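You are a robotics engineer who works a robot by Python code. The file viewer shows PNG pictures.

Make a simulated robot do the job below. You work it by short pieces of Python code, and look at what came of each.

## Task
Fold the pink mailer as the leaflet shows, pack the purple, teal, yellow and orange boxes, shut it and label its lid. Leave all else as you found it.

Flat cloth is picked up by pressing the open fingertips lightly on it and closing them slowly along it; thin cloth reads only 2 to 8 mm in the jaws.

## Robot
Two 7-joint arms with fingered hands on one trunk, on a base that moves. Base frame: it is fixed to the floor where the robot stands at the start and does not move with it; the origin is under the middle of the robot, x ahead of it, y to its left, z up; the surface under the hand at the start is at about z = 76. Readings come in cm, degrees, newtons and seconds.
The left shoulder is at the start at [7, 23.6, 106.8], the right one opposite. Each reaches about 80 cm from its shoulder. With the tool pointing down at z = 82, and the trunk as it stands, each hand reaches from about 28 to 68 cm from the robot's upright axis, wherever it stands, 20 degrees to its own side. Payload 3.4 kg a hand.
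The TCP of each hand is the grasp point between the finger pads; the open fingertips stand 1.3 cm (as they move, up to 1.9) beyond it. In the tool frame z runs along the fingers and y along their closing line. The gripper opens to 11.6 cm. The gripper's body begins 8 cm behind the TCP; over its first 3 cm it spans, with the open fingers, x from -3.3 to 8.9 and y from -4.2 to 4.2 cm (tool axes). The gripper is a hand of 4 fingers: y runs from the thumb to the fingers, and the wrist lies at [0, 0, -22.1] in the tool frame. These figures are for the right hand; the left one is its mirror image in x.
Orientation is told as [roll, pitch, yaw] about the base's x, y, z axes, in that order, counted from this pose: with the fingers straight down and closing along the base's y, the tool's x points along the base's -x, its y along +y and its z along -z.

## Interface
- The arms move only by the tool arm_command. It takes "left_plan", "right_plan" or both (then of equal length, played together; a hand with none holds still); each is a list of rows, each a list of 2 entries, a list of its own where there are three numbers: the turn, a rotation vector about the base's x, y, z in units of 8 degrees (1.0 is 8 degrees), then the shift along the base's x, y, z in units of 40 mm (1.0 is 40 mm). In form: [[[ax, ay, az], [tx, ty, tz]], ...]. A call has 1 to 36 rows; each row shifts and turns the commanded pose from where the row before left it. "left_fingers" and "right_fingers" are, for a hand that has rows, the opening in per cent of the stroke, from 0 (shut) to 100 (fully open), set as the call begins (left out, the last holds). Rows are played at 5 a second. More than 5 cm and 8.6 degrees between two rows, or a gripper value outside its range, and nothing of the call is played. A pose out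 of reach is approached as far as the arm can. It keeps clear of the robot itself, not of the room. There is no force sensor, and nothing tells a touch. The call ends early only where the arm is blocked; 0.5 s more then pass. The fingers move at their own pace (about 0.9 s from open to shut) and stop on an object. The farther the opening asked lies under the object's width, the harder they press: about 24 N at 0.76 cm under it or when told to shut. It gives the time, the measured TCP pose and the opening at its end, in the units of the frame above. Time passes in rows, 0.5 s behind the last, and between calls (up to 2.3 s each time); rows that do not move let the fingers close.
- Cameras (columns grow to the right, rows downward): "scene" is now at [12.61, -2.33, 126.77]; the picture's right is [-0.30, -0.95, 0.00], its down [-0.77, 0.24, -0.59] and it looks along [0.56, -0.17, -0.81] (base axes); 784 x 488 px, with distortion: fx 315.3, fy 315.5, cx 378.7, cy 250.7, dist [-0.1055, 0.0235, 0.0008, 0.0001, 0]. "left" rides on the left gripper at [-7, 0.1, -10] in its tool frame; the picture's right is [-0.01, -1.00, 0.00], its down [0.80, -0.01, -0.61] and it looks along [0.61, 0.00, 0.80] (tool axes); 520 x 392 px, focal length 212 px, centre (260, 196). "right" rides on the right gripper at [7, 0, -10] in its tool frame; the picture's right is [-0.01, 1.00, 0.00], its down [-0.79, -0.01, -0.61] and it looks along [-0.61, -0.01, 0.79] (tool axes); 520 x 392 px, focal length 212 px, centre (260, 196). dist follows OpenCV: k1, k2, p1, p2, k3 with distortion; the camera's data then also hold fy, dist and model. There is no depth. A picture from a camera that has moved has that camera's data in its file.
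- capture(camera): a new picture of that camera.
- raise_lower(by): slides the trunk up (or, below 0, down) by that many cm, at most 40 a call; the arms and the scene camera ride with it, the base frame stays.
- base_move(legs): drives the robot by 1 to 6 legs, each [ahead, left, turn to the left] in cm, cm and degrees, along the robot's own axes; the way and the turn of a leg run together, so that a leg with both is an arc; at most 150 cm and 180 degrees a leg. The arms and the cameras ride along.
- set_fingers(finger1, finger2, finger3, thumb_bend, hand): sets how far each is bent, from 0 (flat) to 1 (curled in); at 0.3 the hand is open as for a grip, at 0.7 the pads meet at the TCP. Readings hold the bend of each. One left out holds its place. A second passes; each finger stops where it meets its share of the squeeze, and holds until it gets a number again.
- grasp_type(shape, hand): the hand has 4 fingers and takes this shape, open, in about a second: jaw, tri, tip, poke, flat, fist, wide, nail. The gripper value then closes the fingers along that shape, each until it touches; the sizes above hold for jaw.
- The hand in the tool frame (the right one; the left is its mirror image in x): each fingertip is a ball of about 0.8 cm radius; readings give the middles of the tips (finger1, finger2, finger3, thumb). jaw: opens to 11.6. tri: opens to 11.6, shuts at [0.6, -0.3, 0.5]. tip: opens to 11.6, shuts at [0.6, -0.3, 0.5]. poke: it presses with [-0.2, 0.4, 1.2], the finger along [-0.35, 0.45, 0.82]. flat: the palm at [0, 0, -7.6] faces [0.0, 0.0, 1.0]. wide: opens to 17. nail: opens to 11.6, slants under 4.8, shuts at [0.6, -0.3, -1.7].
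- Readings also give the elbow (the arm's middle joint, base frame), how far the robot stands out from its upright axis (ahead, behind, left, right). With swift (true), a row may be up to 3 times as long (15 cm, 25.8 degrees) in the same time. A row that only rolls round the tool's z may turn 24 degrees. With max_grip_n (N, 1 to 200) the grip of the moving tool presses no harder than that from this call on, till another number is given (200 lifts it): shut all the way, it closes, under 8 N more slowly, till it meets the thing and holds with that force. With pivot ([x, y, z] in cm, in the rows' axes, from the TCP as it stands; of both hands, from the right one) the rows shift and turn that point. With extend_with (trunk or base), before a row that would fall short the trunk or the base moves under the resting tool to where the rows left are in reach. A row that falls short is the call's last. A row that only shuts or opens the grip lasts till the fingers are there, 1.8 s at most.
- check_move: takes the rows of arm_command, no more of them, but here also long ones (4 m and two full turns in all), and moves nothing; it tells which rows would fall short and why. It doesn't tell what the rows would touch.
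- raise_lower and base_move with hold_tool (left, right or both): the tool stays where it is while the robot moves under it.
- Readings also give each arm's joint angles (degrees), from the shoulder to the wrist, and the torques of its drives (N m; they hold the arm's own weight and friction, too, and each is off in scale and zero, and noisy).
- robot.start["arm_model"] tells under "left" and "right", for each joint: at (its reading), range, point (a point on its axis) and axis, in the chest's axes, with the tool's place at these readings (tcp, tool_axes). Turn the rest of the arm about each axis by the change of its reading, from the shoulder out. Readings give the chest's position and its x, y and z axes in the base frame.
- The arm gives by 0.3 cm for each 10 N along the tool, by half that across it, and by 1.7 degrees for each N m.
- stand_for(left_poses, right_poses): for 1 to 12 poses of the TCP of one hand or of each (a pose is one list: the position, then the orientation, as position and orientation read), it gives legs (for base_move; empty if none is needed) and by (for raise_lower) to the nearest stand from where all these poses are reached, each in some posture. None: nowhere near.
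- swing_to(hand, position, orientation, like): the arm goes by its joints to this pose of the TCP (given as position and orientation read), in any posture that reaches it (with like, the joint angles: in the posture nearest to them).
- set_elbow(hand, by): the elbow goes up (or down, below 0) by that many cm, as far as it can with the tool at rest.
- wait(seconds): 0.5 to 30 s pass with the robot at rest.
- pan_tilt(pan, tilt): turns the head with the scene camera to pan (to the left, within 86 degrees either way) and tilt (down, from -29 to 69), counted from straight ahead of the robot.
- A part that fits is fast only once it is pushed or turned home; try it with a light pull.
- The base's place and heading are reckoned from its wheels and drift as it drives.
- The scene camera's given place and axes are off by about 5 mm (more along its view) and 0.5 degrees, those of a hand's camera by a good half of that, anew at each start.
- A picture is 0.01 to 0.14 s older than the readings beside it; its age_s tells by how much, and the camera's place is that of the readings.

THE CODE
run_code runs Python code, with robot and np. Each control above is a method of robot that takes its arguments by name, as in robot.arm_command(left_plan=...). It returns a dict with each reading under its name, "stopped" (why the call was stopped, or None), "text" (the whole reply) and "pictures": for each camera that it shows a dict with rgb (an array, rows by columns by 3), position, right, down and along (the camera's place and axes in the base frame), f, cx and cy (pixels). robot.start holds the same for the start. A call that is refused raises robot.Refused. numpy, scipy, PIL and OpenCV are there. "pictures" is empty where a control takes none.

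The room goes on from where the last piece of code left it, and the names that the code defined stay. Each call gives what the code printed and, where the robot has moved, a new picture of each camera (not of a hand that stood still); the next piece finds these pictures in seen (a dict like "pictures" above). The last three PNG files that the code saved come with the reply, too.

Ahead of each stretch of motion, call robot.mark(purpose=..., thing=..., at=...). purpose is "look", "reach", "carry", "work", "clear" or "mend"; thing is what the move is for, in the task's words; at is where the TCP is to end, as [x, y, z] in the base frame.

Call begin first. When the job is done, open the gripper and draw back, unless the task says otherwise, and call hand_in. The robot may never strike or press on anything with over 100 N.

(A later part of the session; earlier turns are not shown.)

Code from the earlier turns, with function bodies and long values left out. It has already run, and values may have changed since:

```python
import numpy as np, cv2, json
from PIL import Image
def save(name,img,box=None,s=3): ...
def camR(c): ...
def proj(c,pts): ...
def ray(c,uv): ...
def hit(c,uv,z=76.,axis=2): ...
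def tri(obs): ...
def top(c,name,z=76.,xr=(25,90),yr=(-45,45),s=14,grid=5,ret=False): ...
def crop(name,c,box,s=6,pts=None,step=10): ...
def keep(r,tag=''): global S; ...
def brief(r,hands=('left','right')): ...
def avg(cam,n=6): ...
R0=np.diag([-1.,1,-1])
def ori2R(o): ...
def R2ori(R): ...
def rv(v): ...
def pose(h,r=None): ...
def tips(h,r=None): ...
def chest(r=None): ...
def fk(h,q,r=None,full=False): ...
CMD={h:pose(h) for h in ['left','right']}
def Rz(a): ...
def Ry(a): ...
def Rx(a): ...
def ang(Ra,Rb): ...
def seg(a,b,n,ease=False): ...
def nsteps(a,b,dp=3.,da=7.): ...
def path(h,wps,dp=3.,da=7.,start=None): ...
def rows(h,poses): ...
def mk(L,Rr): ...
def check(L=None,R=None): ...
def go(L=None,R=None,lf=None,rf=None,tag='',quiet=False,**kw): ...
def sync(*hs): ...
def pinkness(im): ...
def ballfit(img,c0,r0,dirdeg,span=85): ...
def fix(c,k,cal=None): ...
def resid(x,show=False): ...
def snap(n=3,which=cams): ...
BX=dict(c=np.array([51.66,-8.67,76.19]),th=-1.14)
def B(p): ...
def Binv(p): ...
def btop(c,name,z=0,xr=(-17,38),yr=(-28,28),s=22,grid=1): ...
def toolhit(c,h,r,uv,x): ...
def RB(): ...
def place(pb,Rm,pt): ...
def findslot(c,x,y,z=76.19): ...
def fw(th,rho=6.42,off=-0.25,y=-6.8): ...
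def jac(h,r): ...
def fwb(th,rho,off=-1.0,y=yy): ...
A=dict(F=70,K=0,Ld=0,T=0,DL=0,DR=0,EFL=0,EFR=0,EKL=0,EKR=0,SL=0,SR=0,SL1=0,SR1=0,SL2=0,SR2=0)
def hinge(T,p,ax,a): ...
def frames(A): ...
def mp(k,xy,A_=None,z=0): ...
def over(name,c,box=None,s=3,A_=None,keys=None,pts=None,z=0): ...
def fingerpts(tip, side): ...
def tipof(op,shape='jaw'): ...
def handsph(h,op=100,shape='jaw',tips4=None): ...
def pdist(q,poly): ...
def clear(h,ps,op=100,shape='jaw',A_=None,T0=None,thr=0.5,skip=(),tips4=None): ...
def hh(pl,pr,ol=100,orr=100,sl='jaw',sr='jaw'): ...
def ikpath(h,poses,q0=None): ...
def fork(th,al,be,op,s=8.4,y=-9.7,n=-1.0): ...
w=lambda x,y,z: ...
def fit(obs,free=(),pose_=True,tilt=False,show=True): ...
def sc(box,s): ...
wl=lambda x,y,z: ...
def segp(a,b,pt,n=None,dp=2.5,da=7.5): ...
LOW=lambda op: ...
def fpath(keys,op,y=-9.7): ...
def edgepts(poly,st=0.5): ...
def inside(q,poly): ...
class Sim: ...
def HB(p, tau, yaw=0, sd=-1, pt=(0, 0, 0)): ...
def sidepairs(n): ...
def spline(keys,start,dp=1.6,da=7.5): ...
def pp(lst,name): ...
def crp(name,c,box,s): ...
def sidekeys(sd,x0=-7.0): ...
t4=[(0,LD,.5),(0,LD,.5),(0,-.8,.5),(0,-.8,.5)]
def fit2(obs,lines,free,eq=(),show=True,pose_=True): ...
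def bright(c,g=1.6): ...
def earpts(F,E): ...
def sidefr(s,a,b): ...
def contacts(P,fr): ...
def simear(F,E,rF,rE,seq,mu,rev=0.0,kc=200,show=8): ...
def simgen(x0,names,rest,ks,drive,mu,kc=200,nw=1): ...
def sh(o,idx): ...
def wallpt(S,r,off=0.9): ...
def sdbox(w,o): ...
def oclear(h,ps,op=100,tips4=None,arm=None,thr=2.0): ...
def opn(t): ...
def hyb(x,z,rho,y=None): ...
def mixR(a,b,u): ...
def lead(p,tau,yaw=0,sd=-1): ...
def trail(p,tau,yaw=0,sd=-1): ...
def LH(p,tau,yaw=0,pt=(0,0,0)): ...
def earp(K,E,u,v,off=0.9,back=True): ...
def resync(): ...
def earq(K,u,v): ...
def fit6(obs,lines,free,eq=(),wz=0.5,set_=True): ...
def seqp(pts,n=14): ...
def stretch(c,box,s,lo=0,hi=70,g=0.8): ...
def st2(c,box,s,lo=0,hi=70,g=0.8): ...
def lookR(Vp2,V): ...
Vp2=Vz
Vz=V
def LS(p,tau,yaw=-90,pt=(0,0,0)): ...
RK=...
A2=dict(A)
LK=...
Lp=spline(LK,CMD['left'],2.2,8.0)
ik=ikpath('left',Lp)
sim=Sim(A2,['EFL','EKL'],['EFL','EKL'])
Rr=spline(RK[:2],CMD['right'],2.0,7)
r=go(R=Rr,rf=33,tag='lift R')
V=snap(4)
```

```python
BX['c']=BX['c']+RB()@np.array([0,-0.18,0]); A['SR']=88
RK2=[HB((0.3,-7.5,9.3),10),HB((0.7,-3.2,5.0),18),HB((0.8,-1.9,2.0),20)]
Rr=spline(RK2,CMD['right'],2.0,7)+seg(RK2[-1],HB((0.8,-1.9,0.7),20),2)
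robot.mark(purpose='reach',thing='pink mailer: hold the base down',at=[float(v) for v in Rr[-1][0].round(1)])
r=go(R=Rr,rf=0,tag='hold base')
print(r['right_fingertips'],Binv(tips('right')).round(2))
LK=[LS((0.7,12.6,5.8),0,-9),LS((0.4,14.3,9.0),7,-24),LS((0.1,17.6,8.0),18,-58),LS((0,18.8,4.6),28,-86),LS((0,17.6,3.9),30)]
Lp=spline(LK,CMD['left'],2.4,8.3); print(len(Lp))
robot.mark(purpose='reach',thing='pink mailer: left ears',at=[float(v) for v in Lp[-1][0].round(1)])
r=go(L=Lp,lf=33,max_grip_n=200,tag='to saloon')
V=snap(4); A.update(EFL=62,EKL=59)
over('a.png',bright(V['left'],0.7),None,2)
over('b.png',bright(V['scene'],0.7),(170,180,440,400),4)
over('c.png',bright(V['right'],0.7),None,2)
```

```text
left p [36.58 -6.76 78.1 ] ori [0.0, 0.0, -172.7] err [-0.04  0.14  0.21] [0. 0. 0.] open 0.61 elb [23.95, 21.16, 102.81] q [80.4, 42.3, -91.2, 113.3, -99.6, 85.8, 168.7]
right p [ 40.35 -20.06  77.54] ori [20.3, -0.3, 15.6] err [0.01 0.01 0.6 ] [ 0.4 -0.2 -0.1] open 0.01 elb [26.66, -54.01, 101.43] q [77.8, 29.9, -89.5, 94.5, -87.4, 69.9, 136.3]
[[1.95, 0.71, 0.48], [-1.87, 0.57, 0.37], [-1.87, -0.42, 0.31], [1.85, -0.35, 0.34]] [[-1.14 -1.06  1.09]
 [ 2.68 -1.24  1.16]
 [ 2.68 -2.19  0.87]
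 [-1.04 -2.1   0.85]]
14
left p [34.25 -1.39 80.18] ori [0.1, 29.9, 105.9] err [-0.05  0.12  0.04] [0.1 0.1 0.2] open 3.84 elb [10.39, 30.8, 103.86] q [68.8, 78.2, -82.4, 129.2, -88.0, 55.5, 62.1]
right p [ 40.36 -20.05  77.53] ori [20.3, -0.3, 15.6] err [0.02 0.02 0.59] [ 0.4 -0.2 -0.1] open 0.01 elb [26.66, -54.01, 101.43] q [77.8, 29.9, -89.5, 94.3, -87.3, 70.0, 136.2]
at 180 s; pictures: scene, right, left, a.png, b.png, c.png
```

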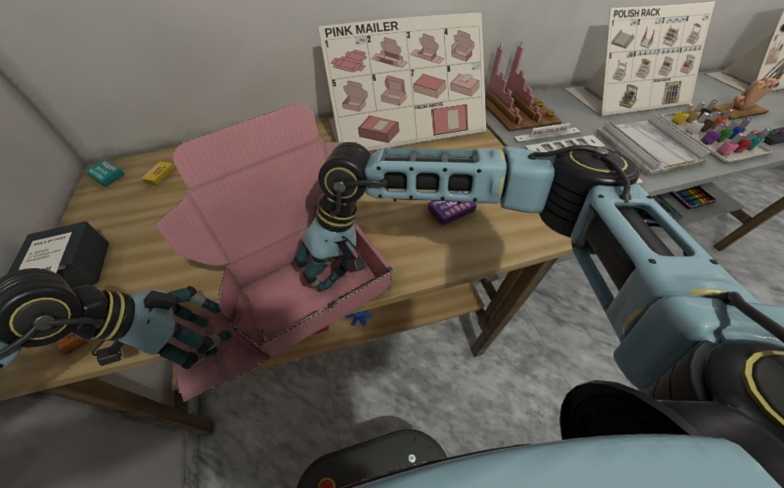

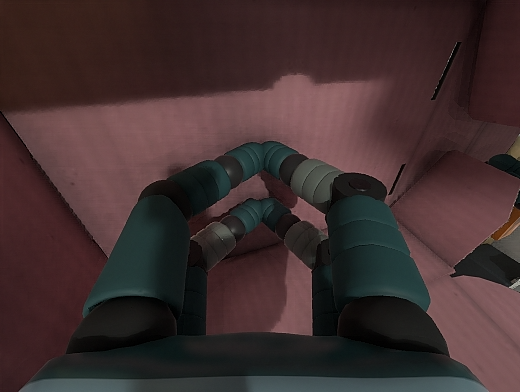

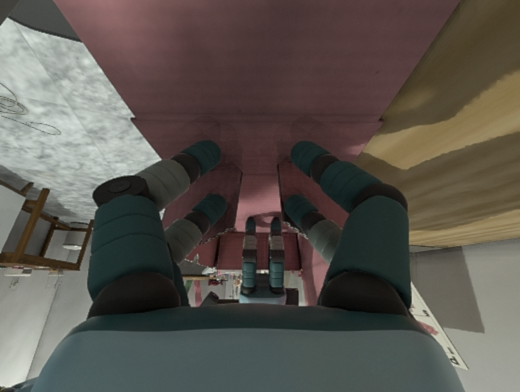

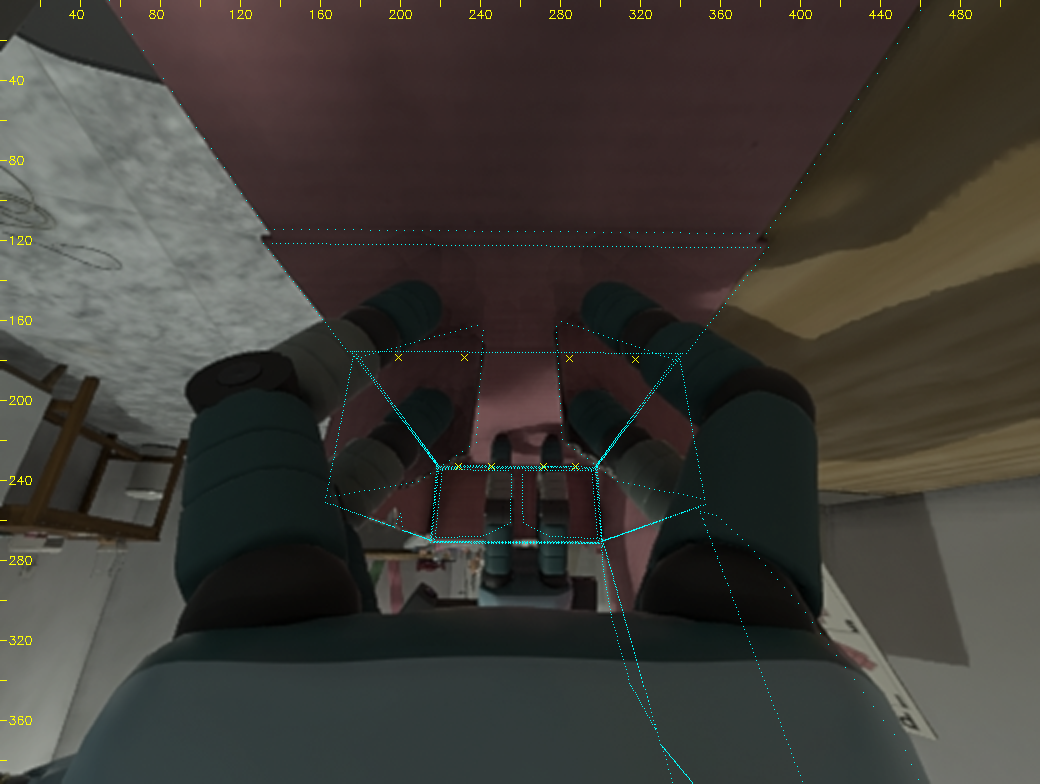

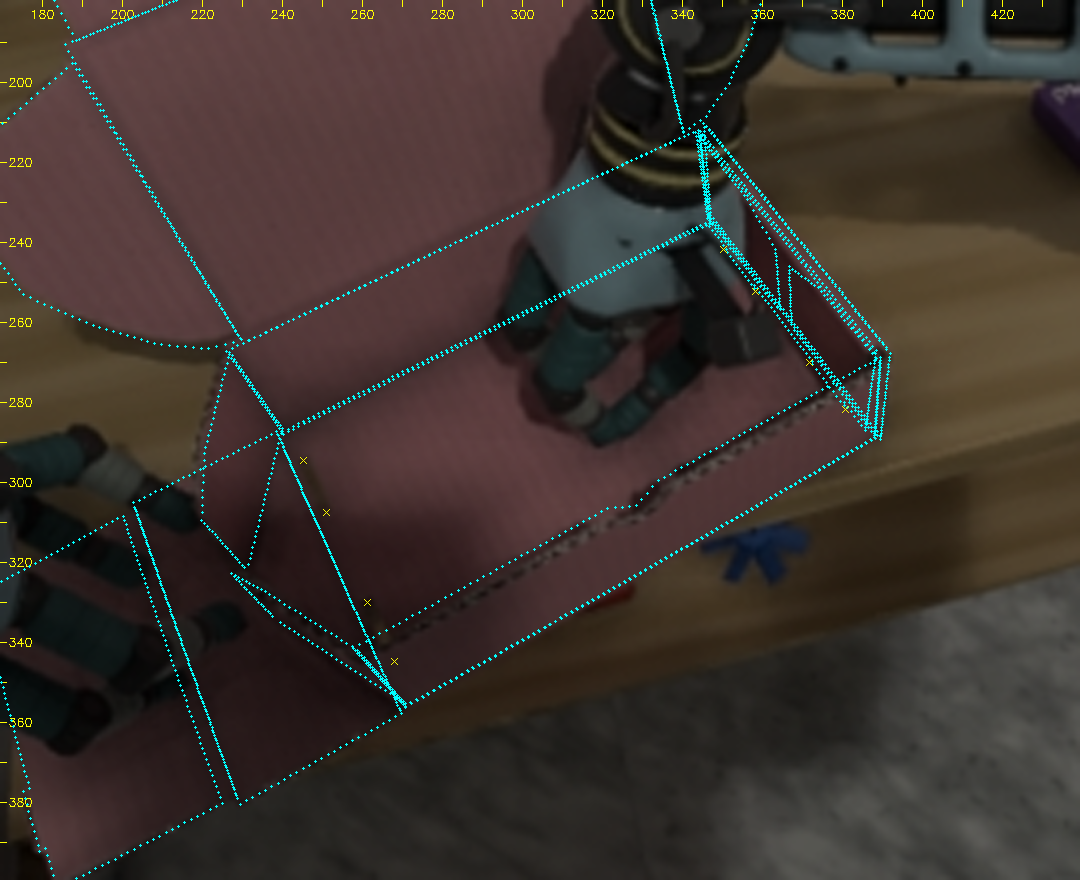

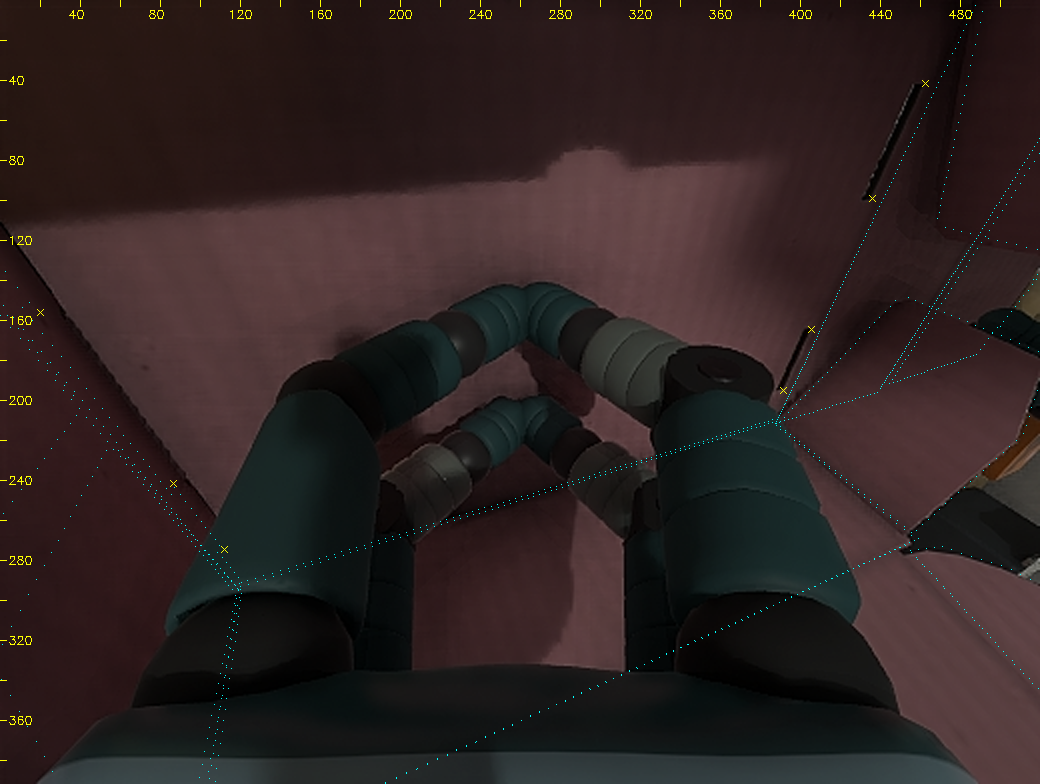

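```python
Vz=snap(12,('right','left')); c=Vz['right']
crp('a.png',st2(c,None,1,0,90),(0,90,130,290),6)
def onz(c,uv,z=0):
    d=np.ravel(ray(c,uv)); t=(76.24+z-c['position'][2])/d[2]; return Binv(c['position']+t*d).round(2)
for uv in [(2,113),(33,156),(70,210),(103,253)]: print(uv,onz(c,uv),onz(c,uv,0.15))
for uv in [(457,43),(460,44),(431,99),(435,99),(402,165),(405,165)]: print(uv,onz(c,uv))
print(Binv(c['position']))
crp('b.png',st2(Vz['left'],None,1,0,110),(200,200,320,290),8)
```

```text
(2, 113) [ -4.05 -10.81   0.  ] [ -4.08 -10.73   0.15]
(33, 156) [ -2.41 -10.83   0.  ] [ -2.47 -10.74   0.15]
(70, 210) [  0.38 -10.92   0.  ] [  0.29 -10.84   0.15]
(103, 253) [  3.64 -10.89   0.  ] [  3.5  -10.8    0.15]
(457, 43) [-5.52 10.83  0.  ]
(460, 44) [-5.47 11.13  0.  ]
(431, 99) [-2.51 10.77  0.  ]
(435, 99) [-2.47 11.16  0.  ]
(402, 165) [ 2.49 10.86  0.  ]
(405, 165) [ 2.56 11.22  0.  ]
[-6.18223699 -5.07158765 10.18361396]
at 180 s; pictures: a.png, b.png
```

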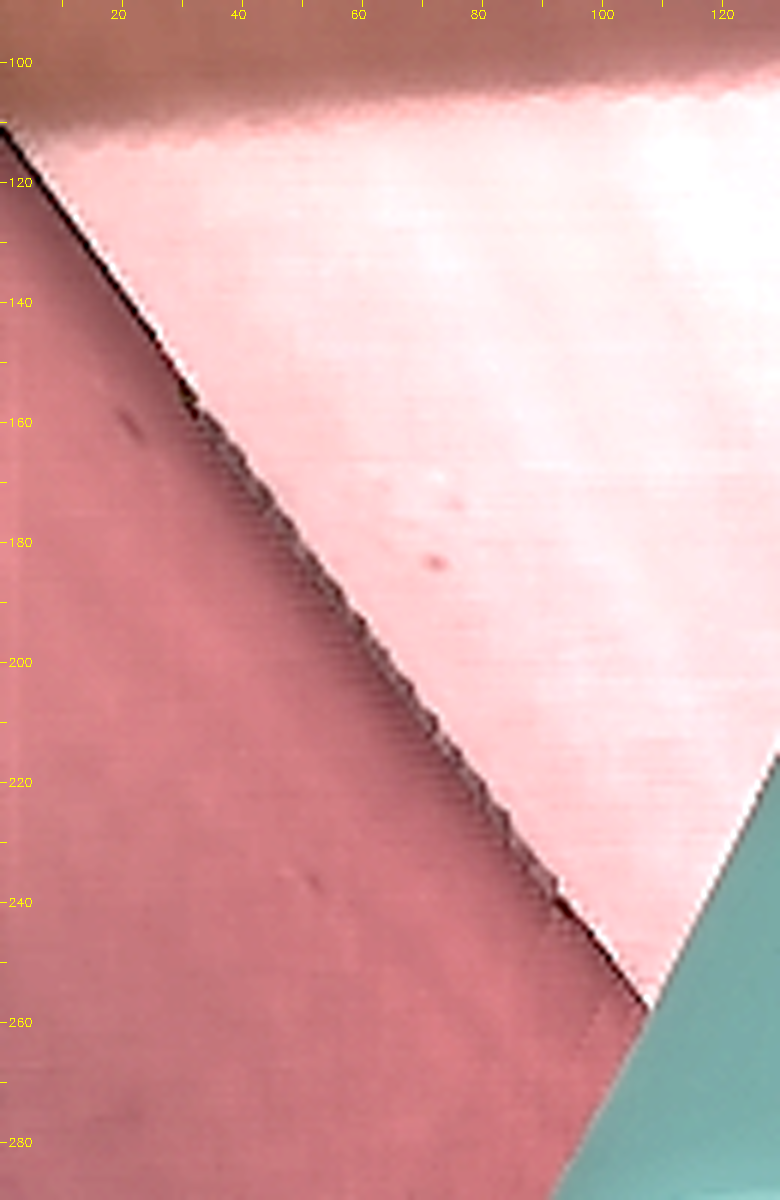

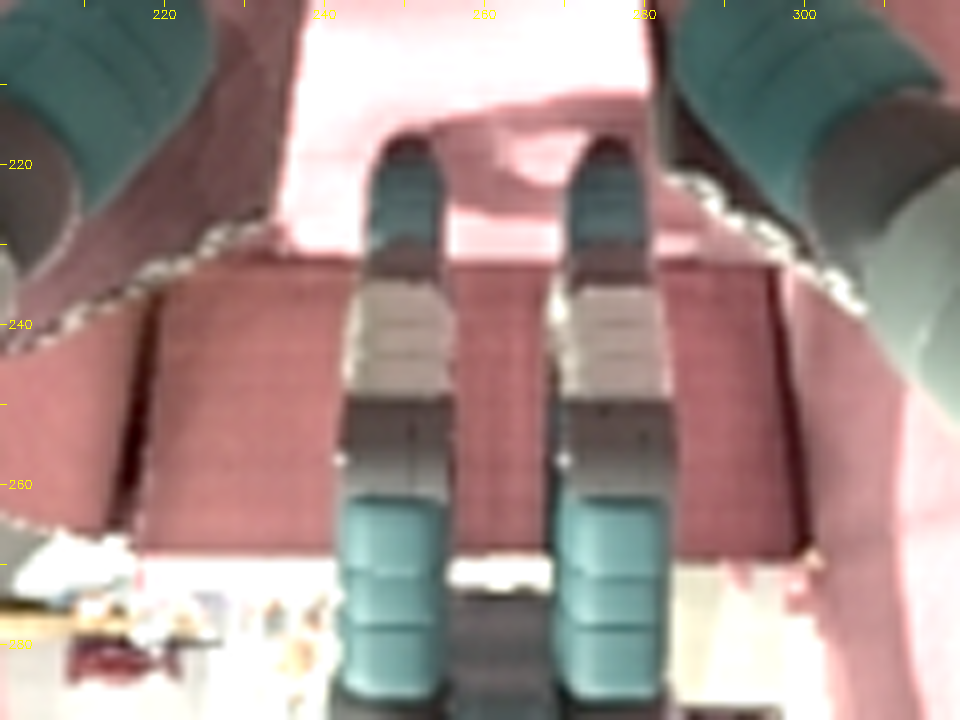

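```python
A.update(F=85,K=86)
Lp=spline([LS((0,13,3.9),30),LS((0,9.7,3.9),30)],CMD['left'],1.6,8)
robot.mark(purpose='work',thing='pink mailer: fold the left ears in',at=[float(v) for v in Lp[-1][0].round(1)])
r=go(L=Lp,tag='saloon in')
r=go(L=[CMD['left']]*3,lf=100,tag='saloon spread')
print(r['left_fingertips'],Binv(tips('left')).round(2))
V=snap(4); A.update(EFL=175,EKL=175)
over('a.png',bright(V['left'],0.7),None,2)
over('b.png',bright(V['scene'],0.7),(170,180,440,400),4)
over('c.png',bright(V['right'],0.7),None,2)
```

```text
left p [36.26 -9.09 80.36] ori [0.2, 29.8, 105.9] err [-0.17  0.02  0.22] [0.1 0.2 0.1] open 3.89 elb [17.4, 27.38, 102.06] q [71.1, 61.3, -84.2, 124.7, -97.1, 57.0, 77.0]
right p [ 40.37 -20.04  77.53] ori [20.3, -0.3, 15.6] err [0.03 0.03 0.59] [ 0.4 -0.2 -0.1] open 0.01 elb [27.14, -53.82, 101.57] q [77.6, 29.8, -89.6, 94.2, -87.5, 69.8, 136.2]
left p [36.33 -9.1  80.23] ori [0.0, 30.2, 105.9] err [-0.1   0.01  0.09] [-0.2 -0.1  0.2] open 11.48 elb [17.21, 27.43, 102.39] q [70.9, 61.5, -84.2, 124.7, -97.1, 56.6, 76.9]
right p [ 40.37 -20.04  77.52] ori [20.3, -0.3, 15.6] err [0.03 0.03 0.58] [ 0.4 -0.2 -0.1] open 0.01 elb [27.14, -53.82, 101.57] q [77.6, 29.8, -89.6, 94.2, -87.4, 69.8, 136.1]
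[[-1.88, 6.6, 0.56], [1.8, 6.48, 0.47], [1.86, -6.66, 0.42], [-1.85, -6.59, 0.54]] [[-6.7  11.06  2.56]
 [-6.57  7.93  4.49]
 [ 6.57  7.95  4.56]
 [ 6.49 11.09  2.59]]
at 184 s; pictures: scene, left, a.png, b.png, c.png
```

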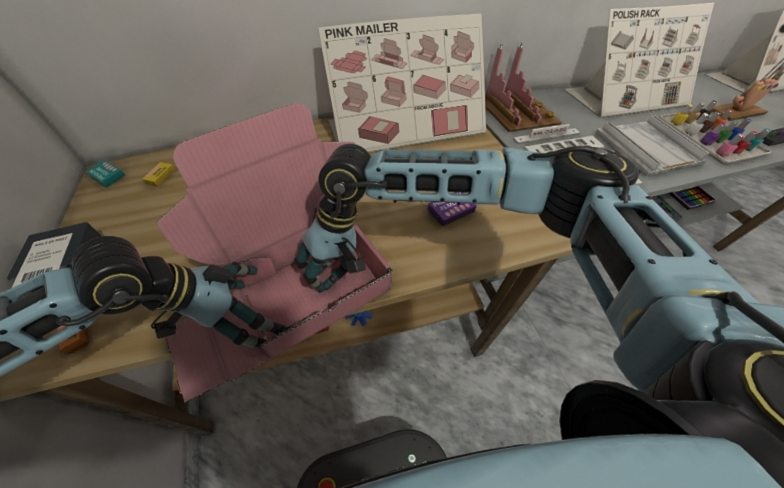

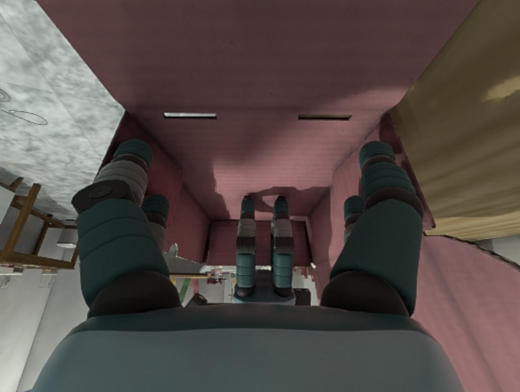

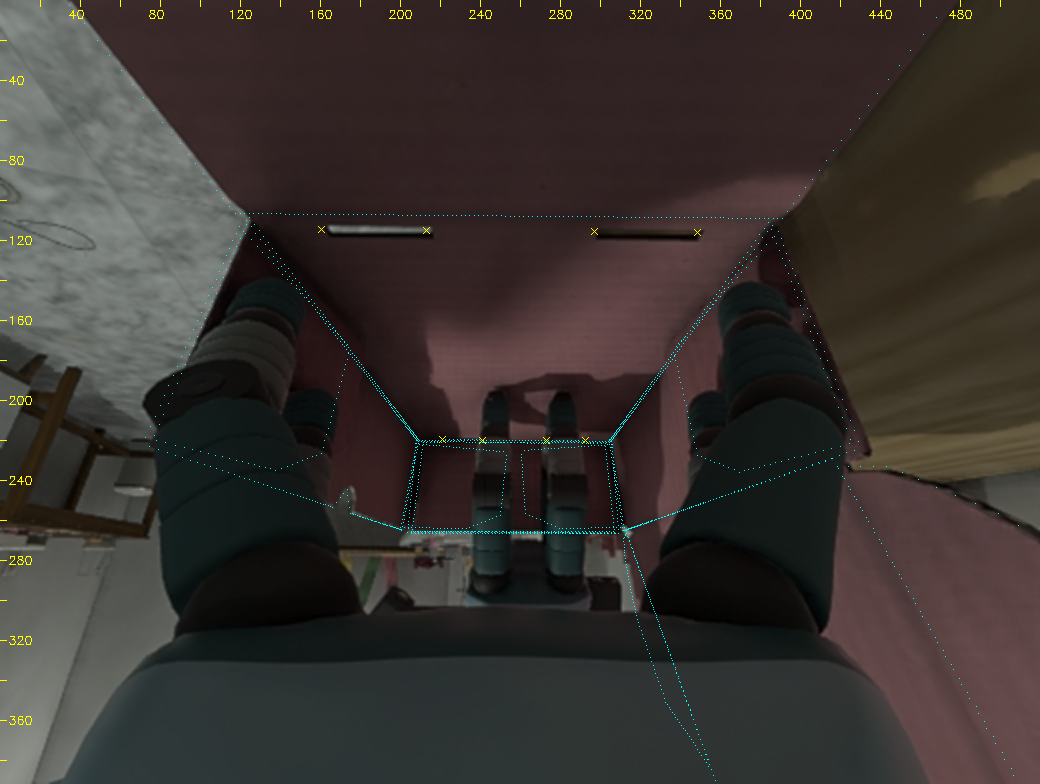

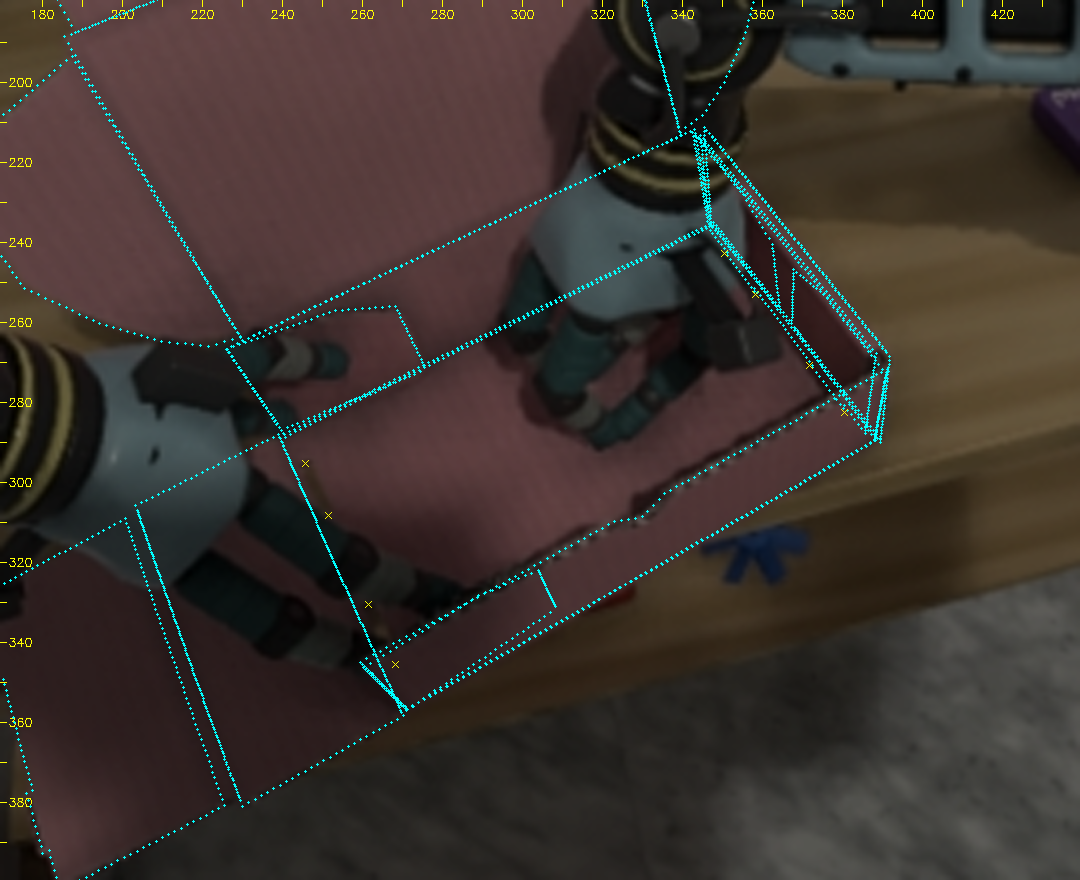

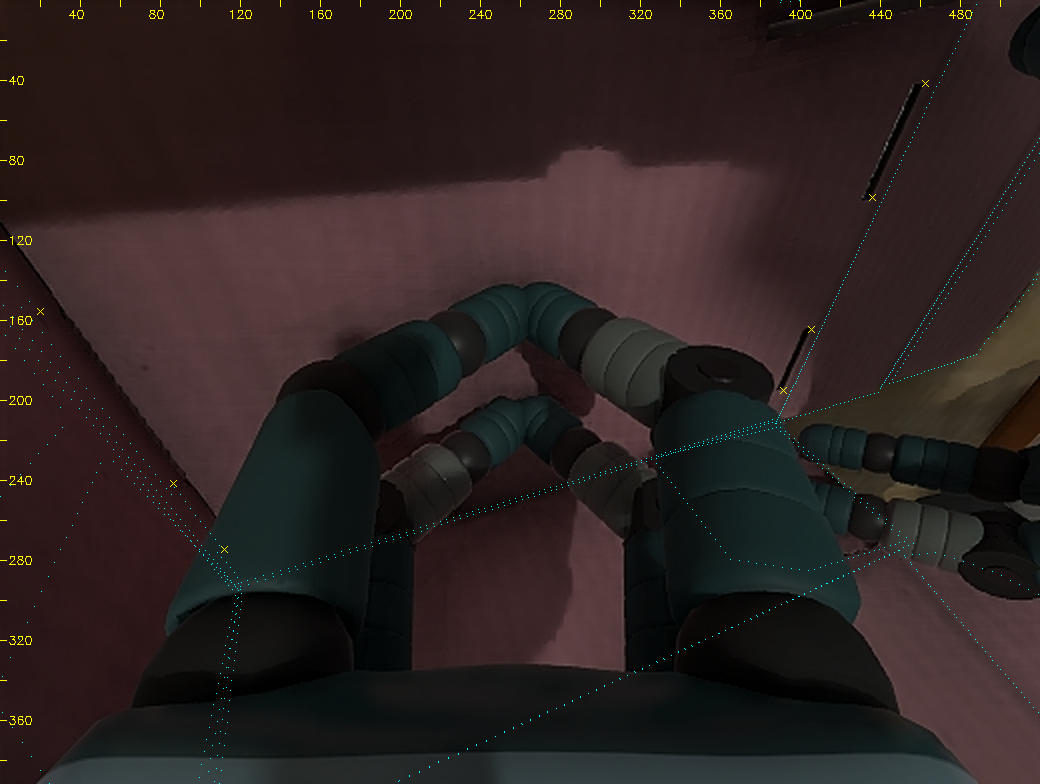

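```python
c=snap(10,('left',))['left']
a=crop(None,st2(c,None,1,0,100),(110,95,230,275),5,step=10); b=crop(None,st2(c,None,1,0,130),(300,95,445,275),5,step=10)
Image.fromarray(np.hstack([a,b])).save('a.png')
for e in (160,165,170,175,180):
    A2=dict(A,EFL=e,EKL=e); print(e,proj(c,B(mp('EFL',[(-8.3,18.7),(-12.8,18.7)],A2,-0.19))).round(1).tolist(),proj(c,B(mp('EKL',[(8.3,18.7),(12.8,18.7)],A2,-0.19))).round(1).tolist())
print(onz(c,(163,114)),onz(c,(216,115)),onz(c,(297,116)),onz(c,(351,117)))
```

```text
160 [[195.1, 175.9], [183.2, 227.2]] [[315.6, 176.2], [325.3, 227.3]]
165 [[189.0, 176.4], [176.6, 227.1]] [[321.8, 176.9], [331.9, 227.5]]
170 [[182.6, 176.5], [169.6, 226.9]] [[328.2, 177.2], [338.9, 227.4]]
175 [[176.0, 176.4], [162.4, 226.5]] [[334.7, 177.3], [346.1, 227.2]]
180 [[169.1, 176.0], [154.9, 225.9]] [[341.5, 177.1], [353.5, 226.8]]
[-5.45 11.21  0.  ] [-2.31 11.17  0.  ] [ 2.53 11.15  0.  ] [ 5.79 11.1   0.  ]
at 184 s; pictures: a.png
```

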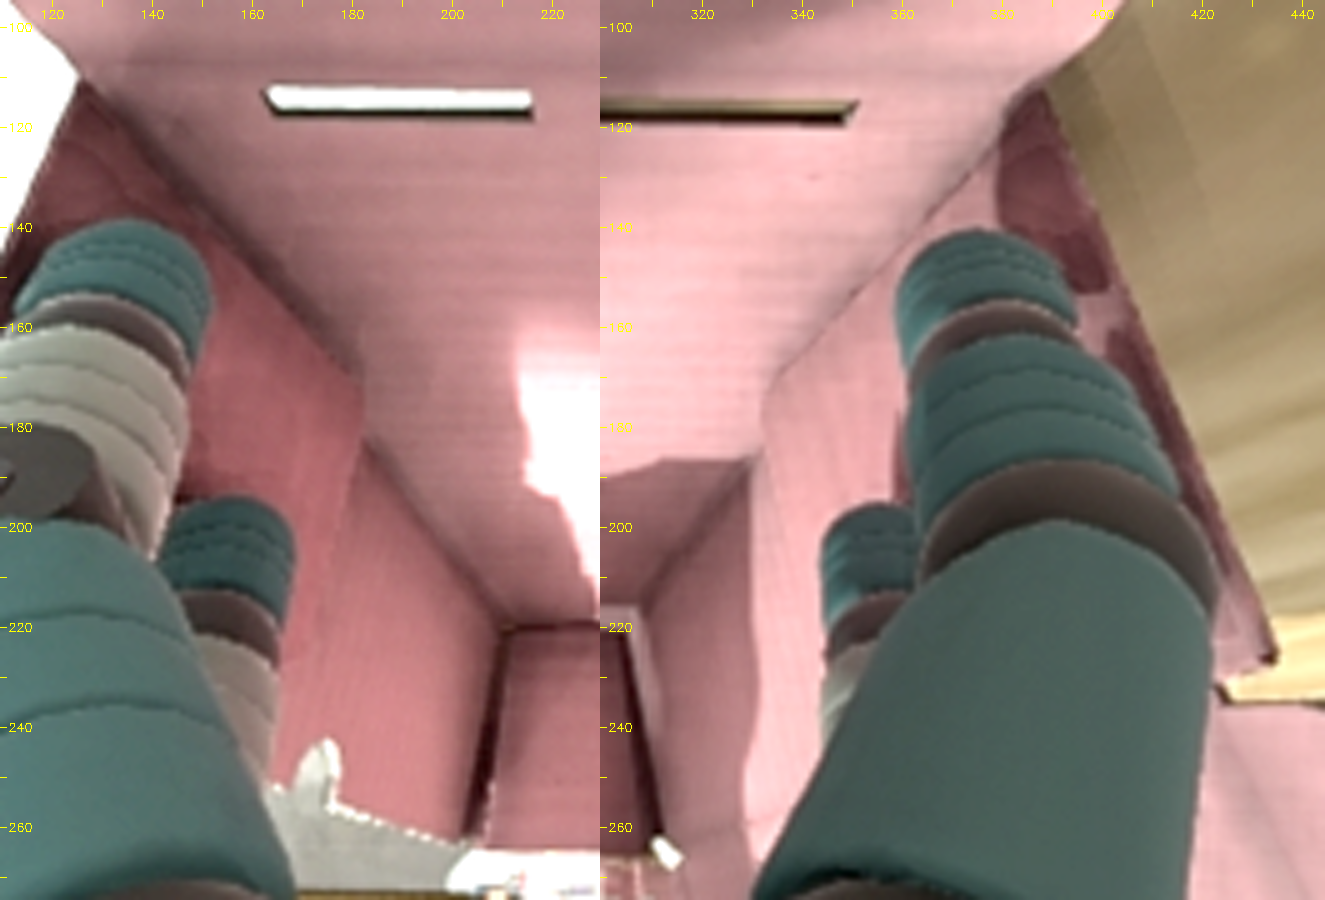

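```python
r=keep(robot.set_fingers(finger2=0.272,finger3=0.272,hand='left'),'spread more')
print(r['left_bend'],Binv(tips('left')).round(2))
Lp=spline([LS((0,11.3,6.8),32),LS((-0.3,15.0,9.6),38,-84)],CMD['left'],1.9,8)
robot.mark(purpose='clear',thing='pink mailer: left ears',at=[float(v) for v in Lp[-1][0].round(1)])
r=go(L=Lp,tag='saloon out')
V=snap(4); A.update(EFL=90,EKL=90)
over('a.png',bright(V['left'],0.7),None,2)
over('b.png',bright(V['scene'],0.7),(170,180,440,400),4)
over('c.png',bright(V['right'],0.7),None,2)
```

```text
[0.3, 0.31, 0.29, 0.25] [[-6.78 11.18  2.41]
 [-6.62  8.    4.49]
 [ 6.45  8.01  4.41]
 [ 6.41 11.15  2.35]]
left p [34.55 -4.09 85.74] ori [4.8, 37.9, 113.5] err [-0.16  0.   -0.1 ] [-0.2  0.   0.1] open 11.72 elb [9.59, 30.95, 105.09] q [70.8, 79.5, -77.5, 131.3, -79.4, 52.8, 67.2]
right p [ 40.37 -20.03  77.52] ori [20.3, -0.3, 15.6] err [0.03 0.04 0.58] [ 0.4 -0.2 -0.1] open 0.01 elb [27.14, -53.82, 101.57] q [77.6, 29.8, -89.6, 94.1, -87.4, 69.8, 136.1]
at 187 s; pictures: scene, left, a.png, b.png, c.png
```

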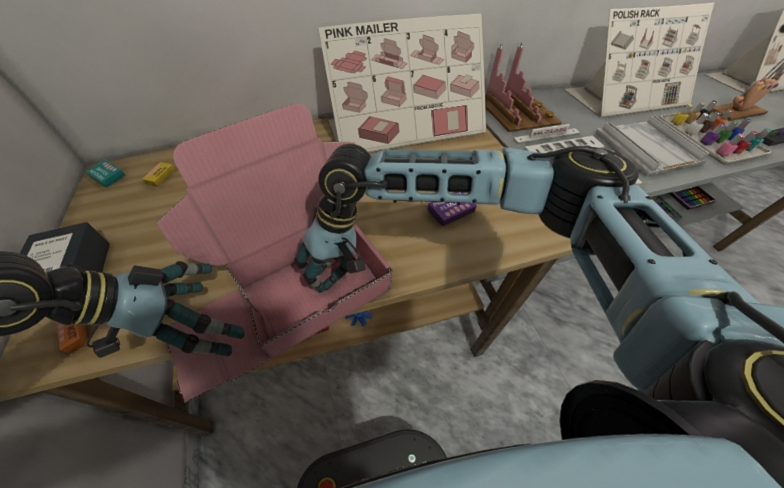

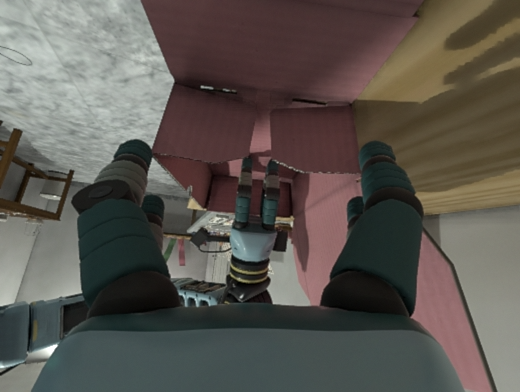

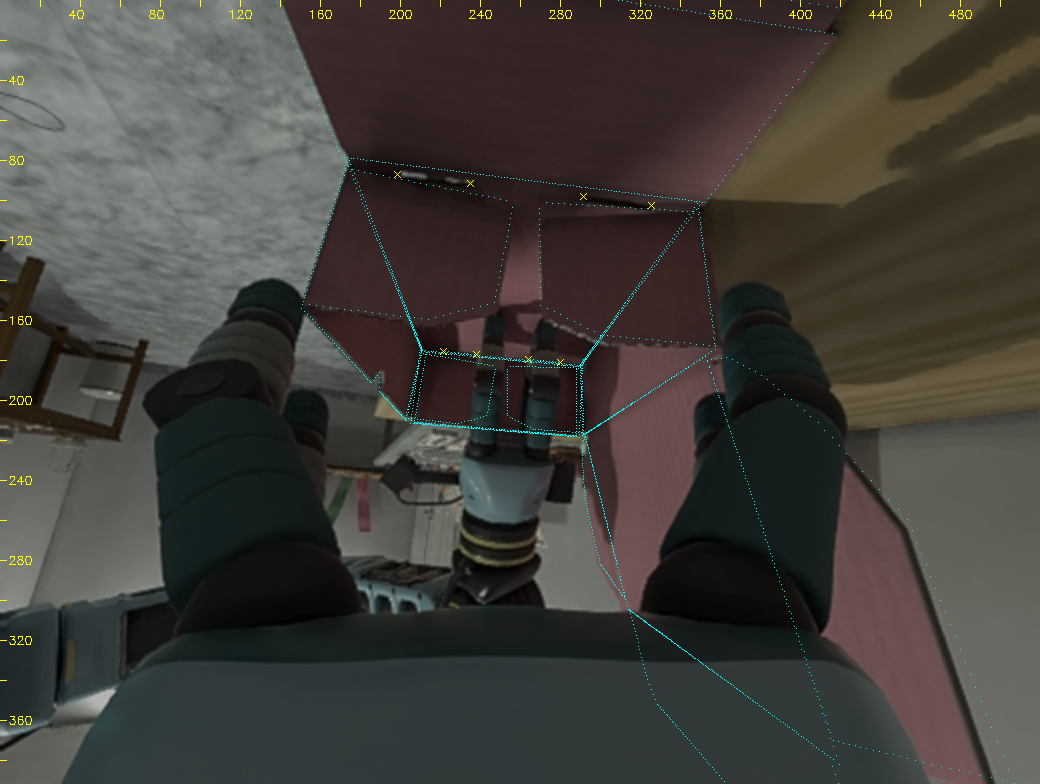

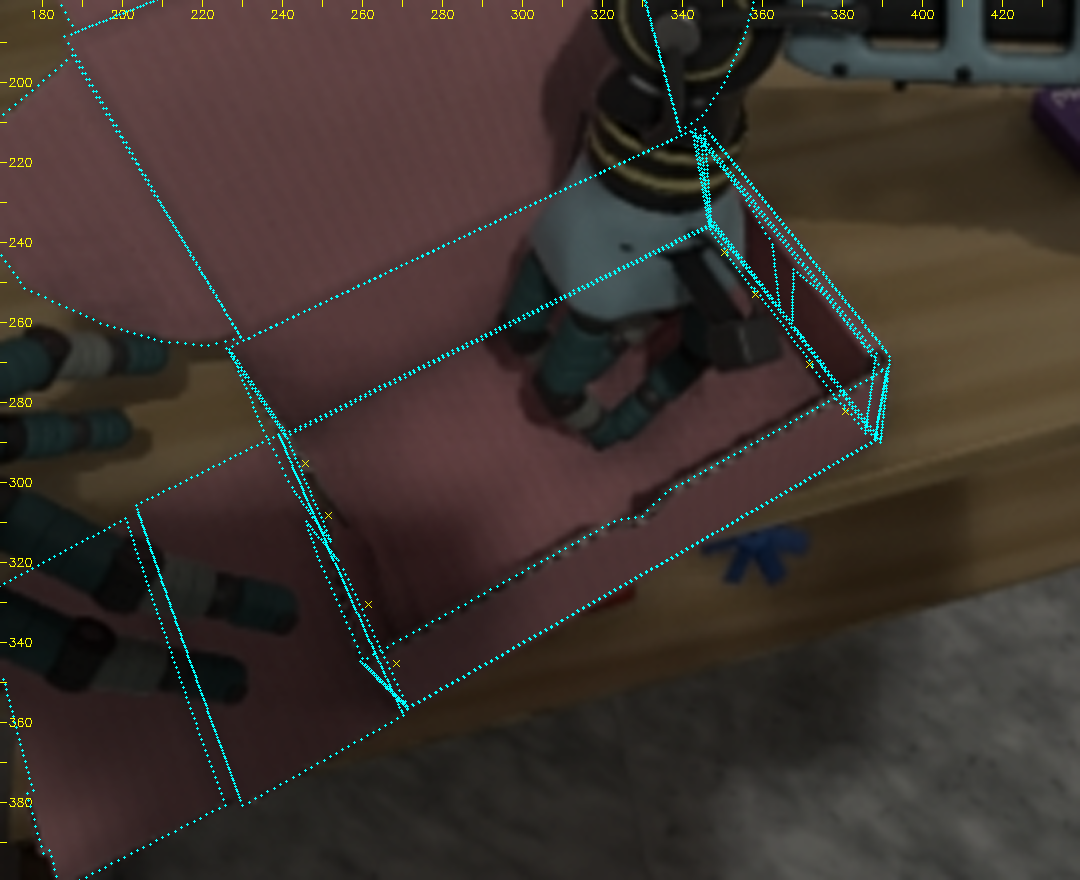

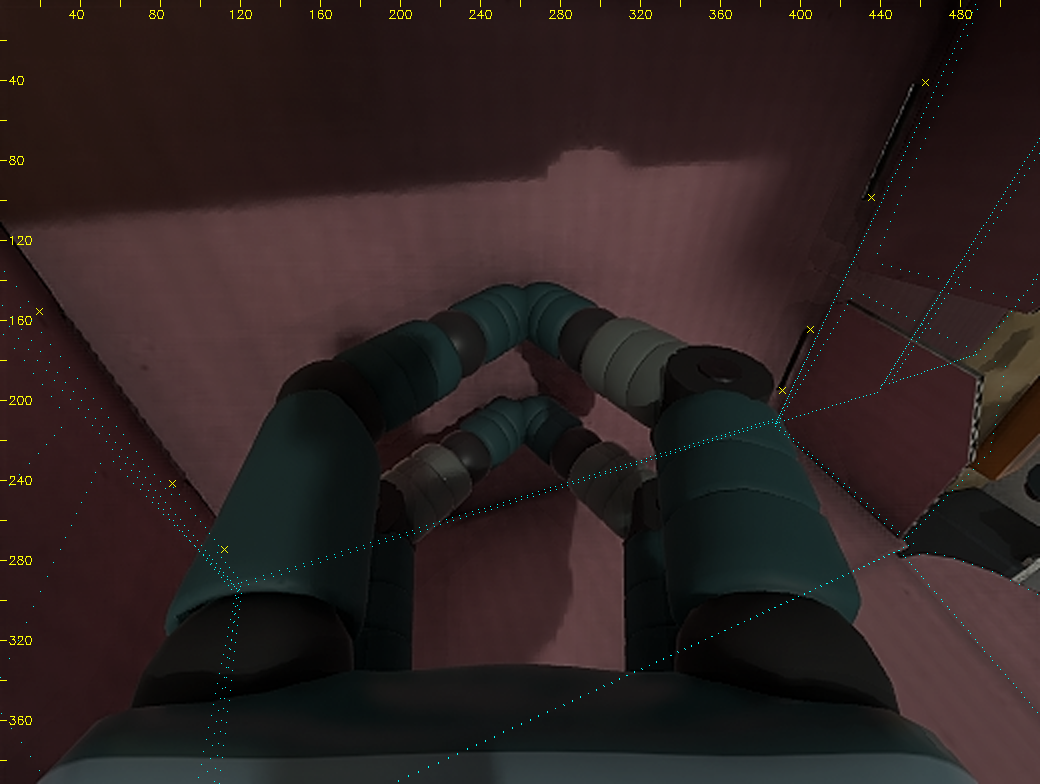

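```python
cl,cs,cr=V['left'],V['scene'],V['right']
crp('a.png',st2(cl,None,1,0,100),(140,60,380,200),5)
crp('b.png',st2(cr,None,1,0,100),(380,20,520,290),4)
```

```text
at 187 s; pictures: a.png, b.png
```

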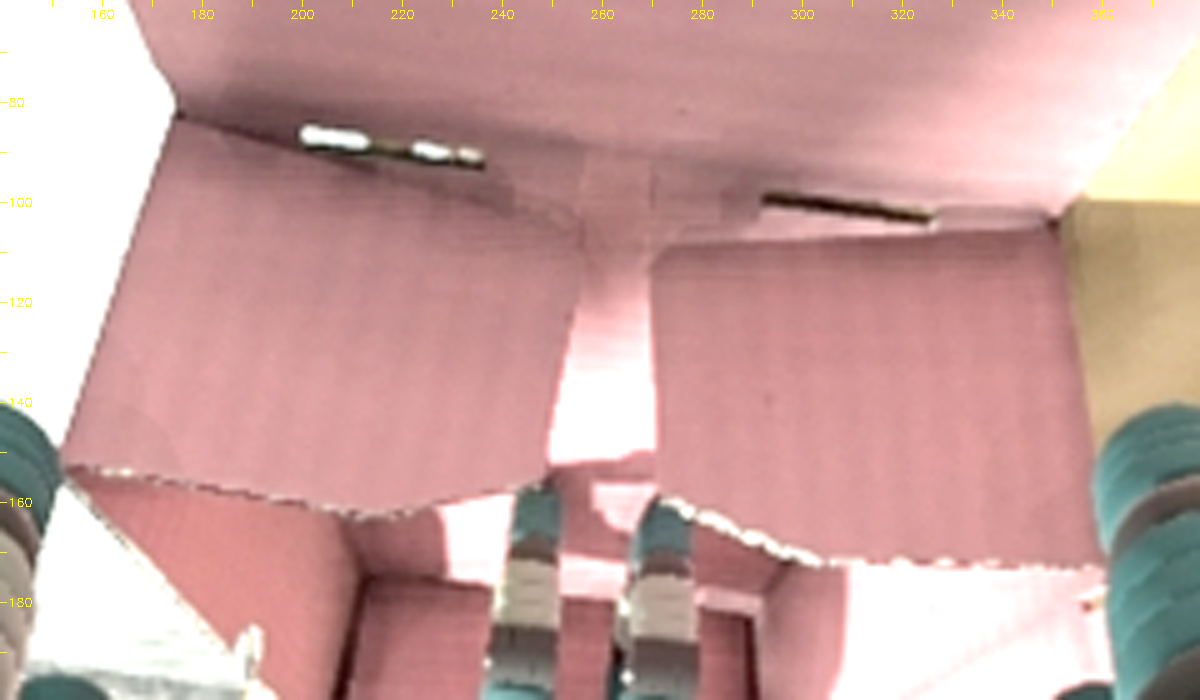

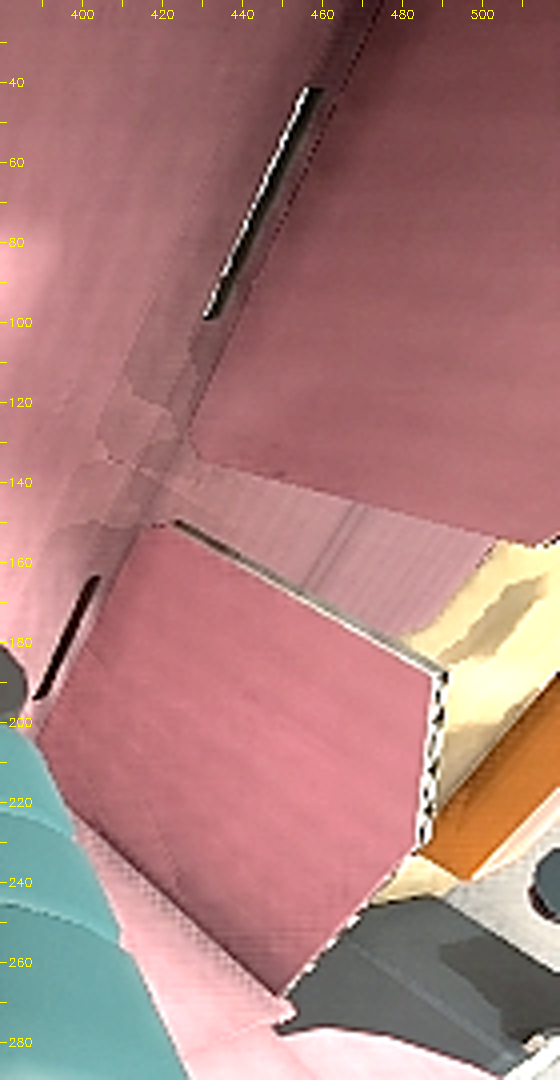

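```python
obs=[(cl,(175,82.5),'base',(-7.65,11.6)),(cl,(351,104),'base',(7.65,11.6)),(cl,(249,155.5),'EFL',(-12.8,18.7,-0.19)),(cl,(211,162),'EFL',(-14.0,16.3,-0.19)),(cl,(152.5,153),'EFL',(-14.3,11.55,-0.19)),
(cl,(271,158),'EKL',(12.8,18.7,-0.19)),(cl,(302,171),'EKL',(14.0,16.3,-0.19)),(cl,(418.5,17),'SL',(7.8,18.75)),
(cr,(489.5,188.5),'EKL',(12.8,18.7,-0.095)),(cr,(484.5,231),'EKL',(14.0,16.3,-0.095)),(cr,(423,150.3),'EKL',(8.3,18.7,-0.095)),(cr,(449.5,269),'EKL',(14.3,11.55)),(cr,(515,156),'EFL',(-12.8,18.7)),(cr,(430,133.5),'EFL',(-8.3,18.7))]
fit2(obs,[],['F','K','EFL','EKL'])
def uvec(a): return np.array([np.cos(np.radians(a)),np.sin(np.radians(a))])
def leadpt(Sa,ph,d):
    q=np.array([11.78,-0.095])+6.97*uvec(Sa)+0.6*uvec(Sa+ph/2)+d*uvec(Sa+ph)+0.9*uvec(Sa+ph-90)
    return q
X0=-2.3
prog=[(0,0,4.0,80),(14,5,4.0,79),(30,11,4.0,77),(45,18,4.0,74),(58,27,3.9,71),(70,40,3.8,67),(79,56,3.7,63),(86,72,3.5,59)]
LK=[]
for Sa,ph,d,tau in prog:
    q=leadpt(Sa,ph,d); ps=lead((X0,-q[0],q[1]),tau,0,1); LK.append(ps)
    tr=q+5.2*np.array([np.cos(np.radians(tau)),-np.sin(np.radians(tau))])
    A2=dict(A,SL=Sa,SL1=ph/2,SL2=ph/2)
    print(Sa,ph,q.round(1),tr.round(1),clear('left',ps,A_=A2,tips4=t4,thr=0.6),'|',hh(ps,CMD['right'],62,0))
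pre=[LS((-1.3,21,8.8),50,-55),LS((-2.2,27.0,4.0),66,-24),lead((X0,-28.6,0.5),78,0,1),lead((X0,-27.6,-2.0),80,0,1),lead((X0,-23.8,-2.0),80,0,1)]
for p in pre: print(Binv(p[0]).round(1),clear('left',p,62,thr=1.0),'|',oclear('left',p,62))
Lp=spline(pre+LK,CMD['left'],2.6,8.3); print(len(Lp))
ik=ikpath('left',Lp)
for (q,el,wr,e),p in list(zip(ik,Lp))[::2]: print(q.round(0),el.round(0),wr.round(0),round(e,3),oclear('left',p,62,arm=(el,wr)),clear('left',p,62,thr=0.8,skip=('SL','SL1','SL2')))
check(Lp,None)
```

```text
pose [ 39.3  -18.5   16.29] {'F': 85.3, 'K': 85.5, 'EFL': 97.1, 'EKL': 97.7} res [0.8 1.7 1.4 4.9 1.2 0.5 1.7 2.7 1.9 2.  2.5 2.4 3.  1.2] []
0 0 [23.4 -1. ] [24.3 -6.1] SL2/f1mid^-0.9 SL2/f1tip_0.0 SL2/f2mid^-0.9 SL2/f2tip_0.0 | f2tip-f1prox 22.4
14 5 [23.2  2.2] [24.2 -2.9] SL2/f1mid_-0.1 SL2/f1tip_0.0 SL2/f2mid_-0.1 SL2/f2tip_0.0 | f2tip-f1prox 21.5
30 11 [21.9  5.7] [23.1  0.6] SL2/f1mid_0.3 SL2/f1tip_0.0 SL2/f2mid_0.3 SL2/f2tip_0.0 | f2tip-f1prox 20.0
45 18 [19.7  8.5] [21.1  3.5] SL2/f1mid_0.5 SL2/f1tip_0.0 SL2/f2mid_0.5 SL2/f2tip_0.0 | f2tip-f1prox 18.0
58 27 [16.9 10.2] [18.6  5.3] SL2/f1tip_0.0 SL2/f2tip_0.0 | f2tip-f1prox 15.7
70 40 [13.7 10.9] [15.7  6.1] SL2/f1tip_-0.0 SL2/f2tip_-0.0 | f2tip-f1prox 12.9
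79 56 [11.  10.6] [13.3  5.9] SL/f3mid_0.2 SL/f3tip_-0.5 SL/thmid_0.2 SL/thtip_-0.5 SL1/f3mid_0.4 SL1/f3tip^0.0 SL1/thmid_0.4 SL1/thtip^0.0 SL2/f1tip_-0.0 SL2/f2tip_-0.0 SL2/f3tip^0.6 SL2/thtip^0.6 | f2tip-f1prox 10.2
86 72 [9.  9.5] [11.7  5.1] EFL/f3tip_0.3 EFL/thmid_0.5 EFL/thtip_-0.3 SL/f3mid_-0.6 SL/f3tip^-0.5 SL/thmid_-0.6 SL/thtip^-0.5 SL2/f1tip_-0.0 SL2/f2tip_-0.0 | f2tip-f1prox 8.0
[-1.3 21.   8.8]  | 
[-2.2 27.   4. ] table/f3tip 0.7 | 
[-2.3 30.  -3.7]  | 
[-2.3 28.9 -6.2]  | 
[-2.3 25.1 -6.2] SL2/f1mid_0.1 SL2/f2mid_0.1 table/f2tip 0.8 | 
30
[ 69.  83. -78. 131. -74.  50.  67.] [  8.  32. 105.] [ 30.  11. 102.] 0.0  
[ 66.  93. -80. 131. -61.  44.  64.] [  4.  32. 107.] [ 29.  16. 100.] 0.0  
[ 63.  98. -85. 128. -45.  41.  56.] [  1.  32. 108.] [27. 19. 97.] 0.0  
[ 62. 100. -92. 123. -29.  43.  46.] [  0.  32. 108.] [26. 23. 93.] 0.0  
[ 60. 100. -98. 116. -15.  47.  39.] [  0.  32. 107.] [24. 26. 89.] 0.0  table/f3tip 0.7
[  58.   93. -105.  105.   -2.   54.   34.] [  3.  32. 105.] [23. 29. 83.] 0.0  
[  53.   84. -110.   92.   10.   64.   32.] [  6.  32. 103.] [23. 30. 77.] 0.0  
[  50.   77. -111.   86.   15.   66.   27.] [  8.  31. 100.] [23. 29. 74.] 0.0  
[  50.   75. -110.   90.   16.   60.   27.] [  9.  30. 100.] [24. 26. 74.] 0.0  
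[  54.   80. -110.   97.   13.   56.   31.] [  8.  31. 102.] [24. 25. 77.] 0.0  
[  58.   86. -109.  105.    8.   52.   38.] [  6.  32. 104.] [24. 25. 81.] 0.0  
[  62.   90. -106.  113.    1.   45.   48.] [  4.  32. 105.] [25. 23. 85.] 0.0  table/f3tip 0.6
[  64.   92. -103.  120.   -7.   39.   59.] [  3.  32. 106.] [26. 20. 88.] 0.0  table/f3tip 0.6
[  66.   91. -100.  125.  -17.   32.   72.] [  4.  32. 105.] [26. 17. 91.] 0.0  
[ 70.  85. -98. 129. -41.  25. 100.] [  7.  32. 105.] [28. 13. 93.] 0.0  
every row is in reach
left fingertips at the last pose, as now bent (base frame): [[33.0, -12.1, 87.7], [36.6, -10.9, 88.0], [34.6, -4.2, 76.2], [31.0, -5.6, 76.4]]
at 187 s; pictures: scene
```

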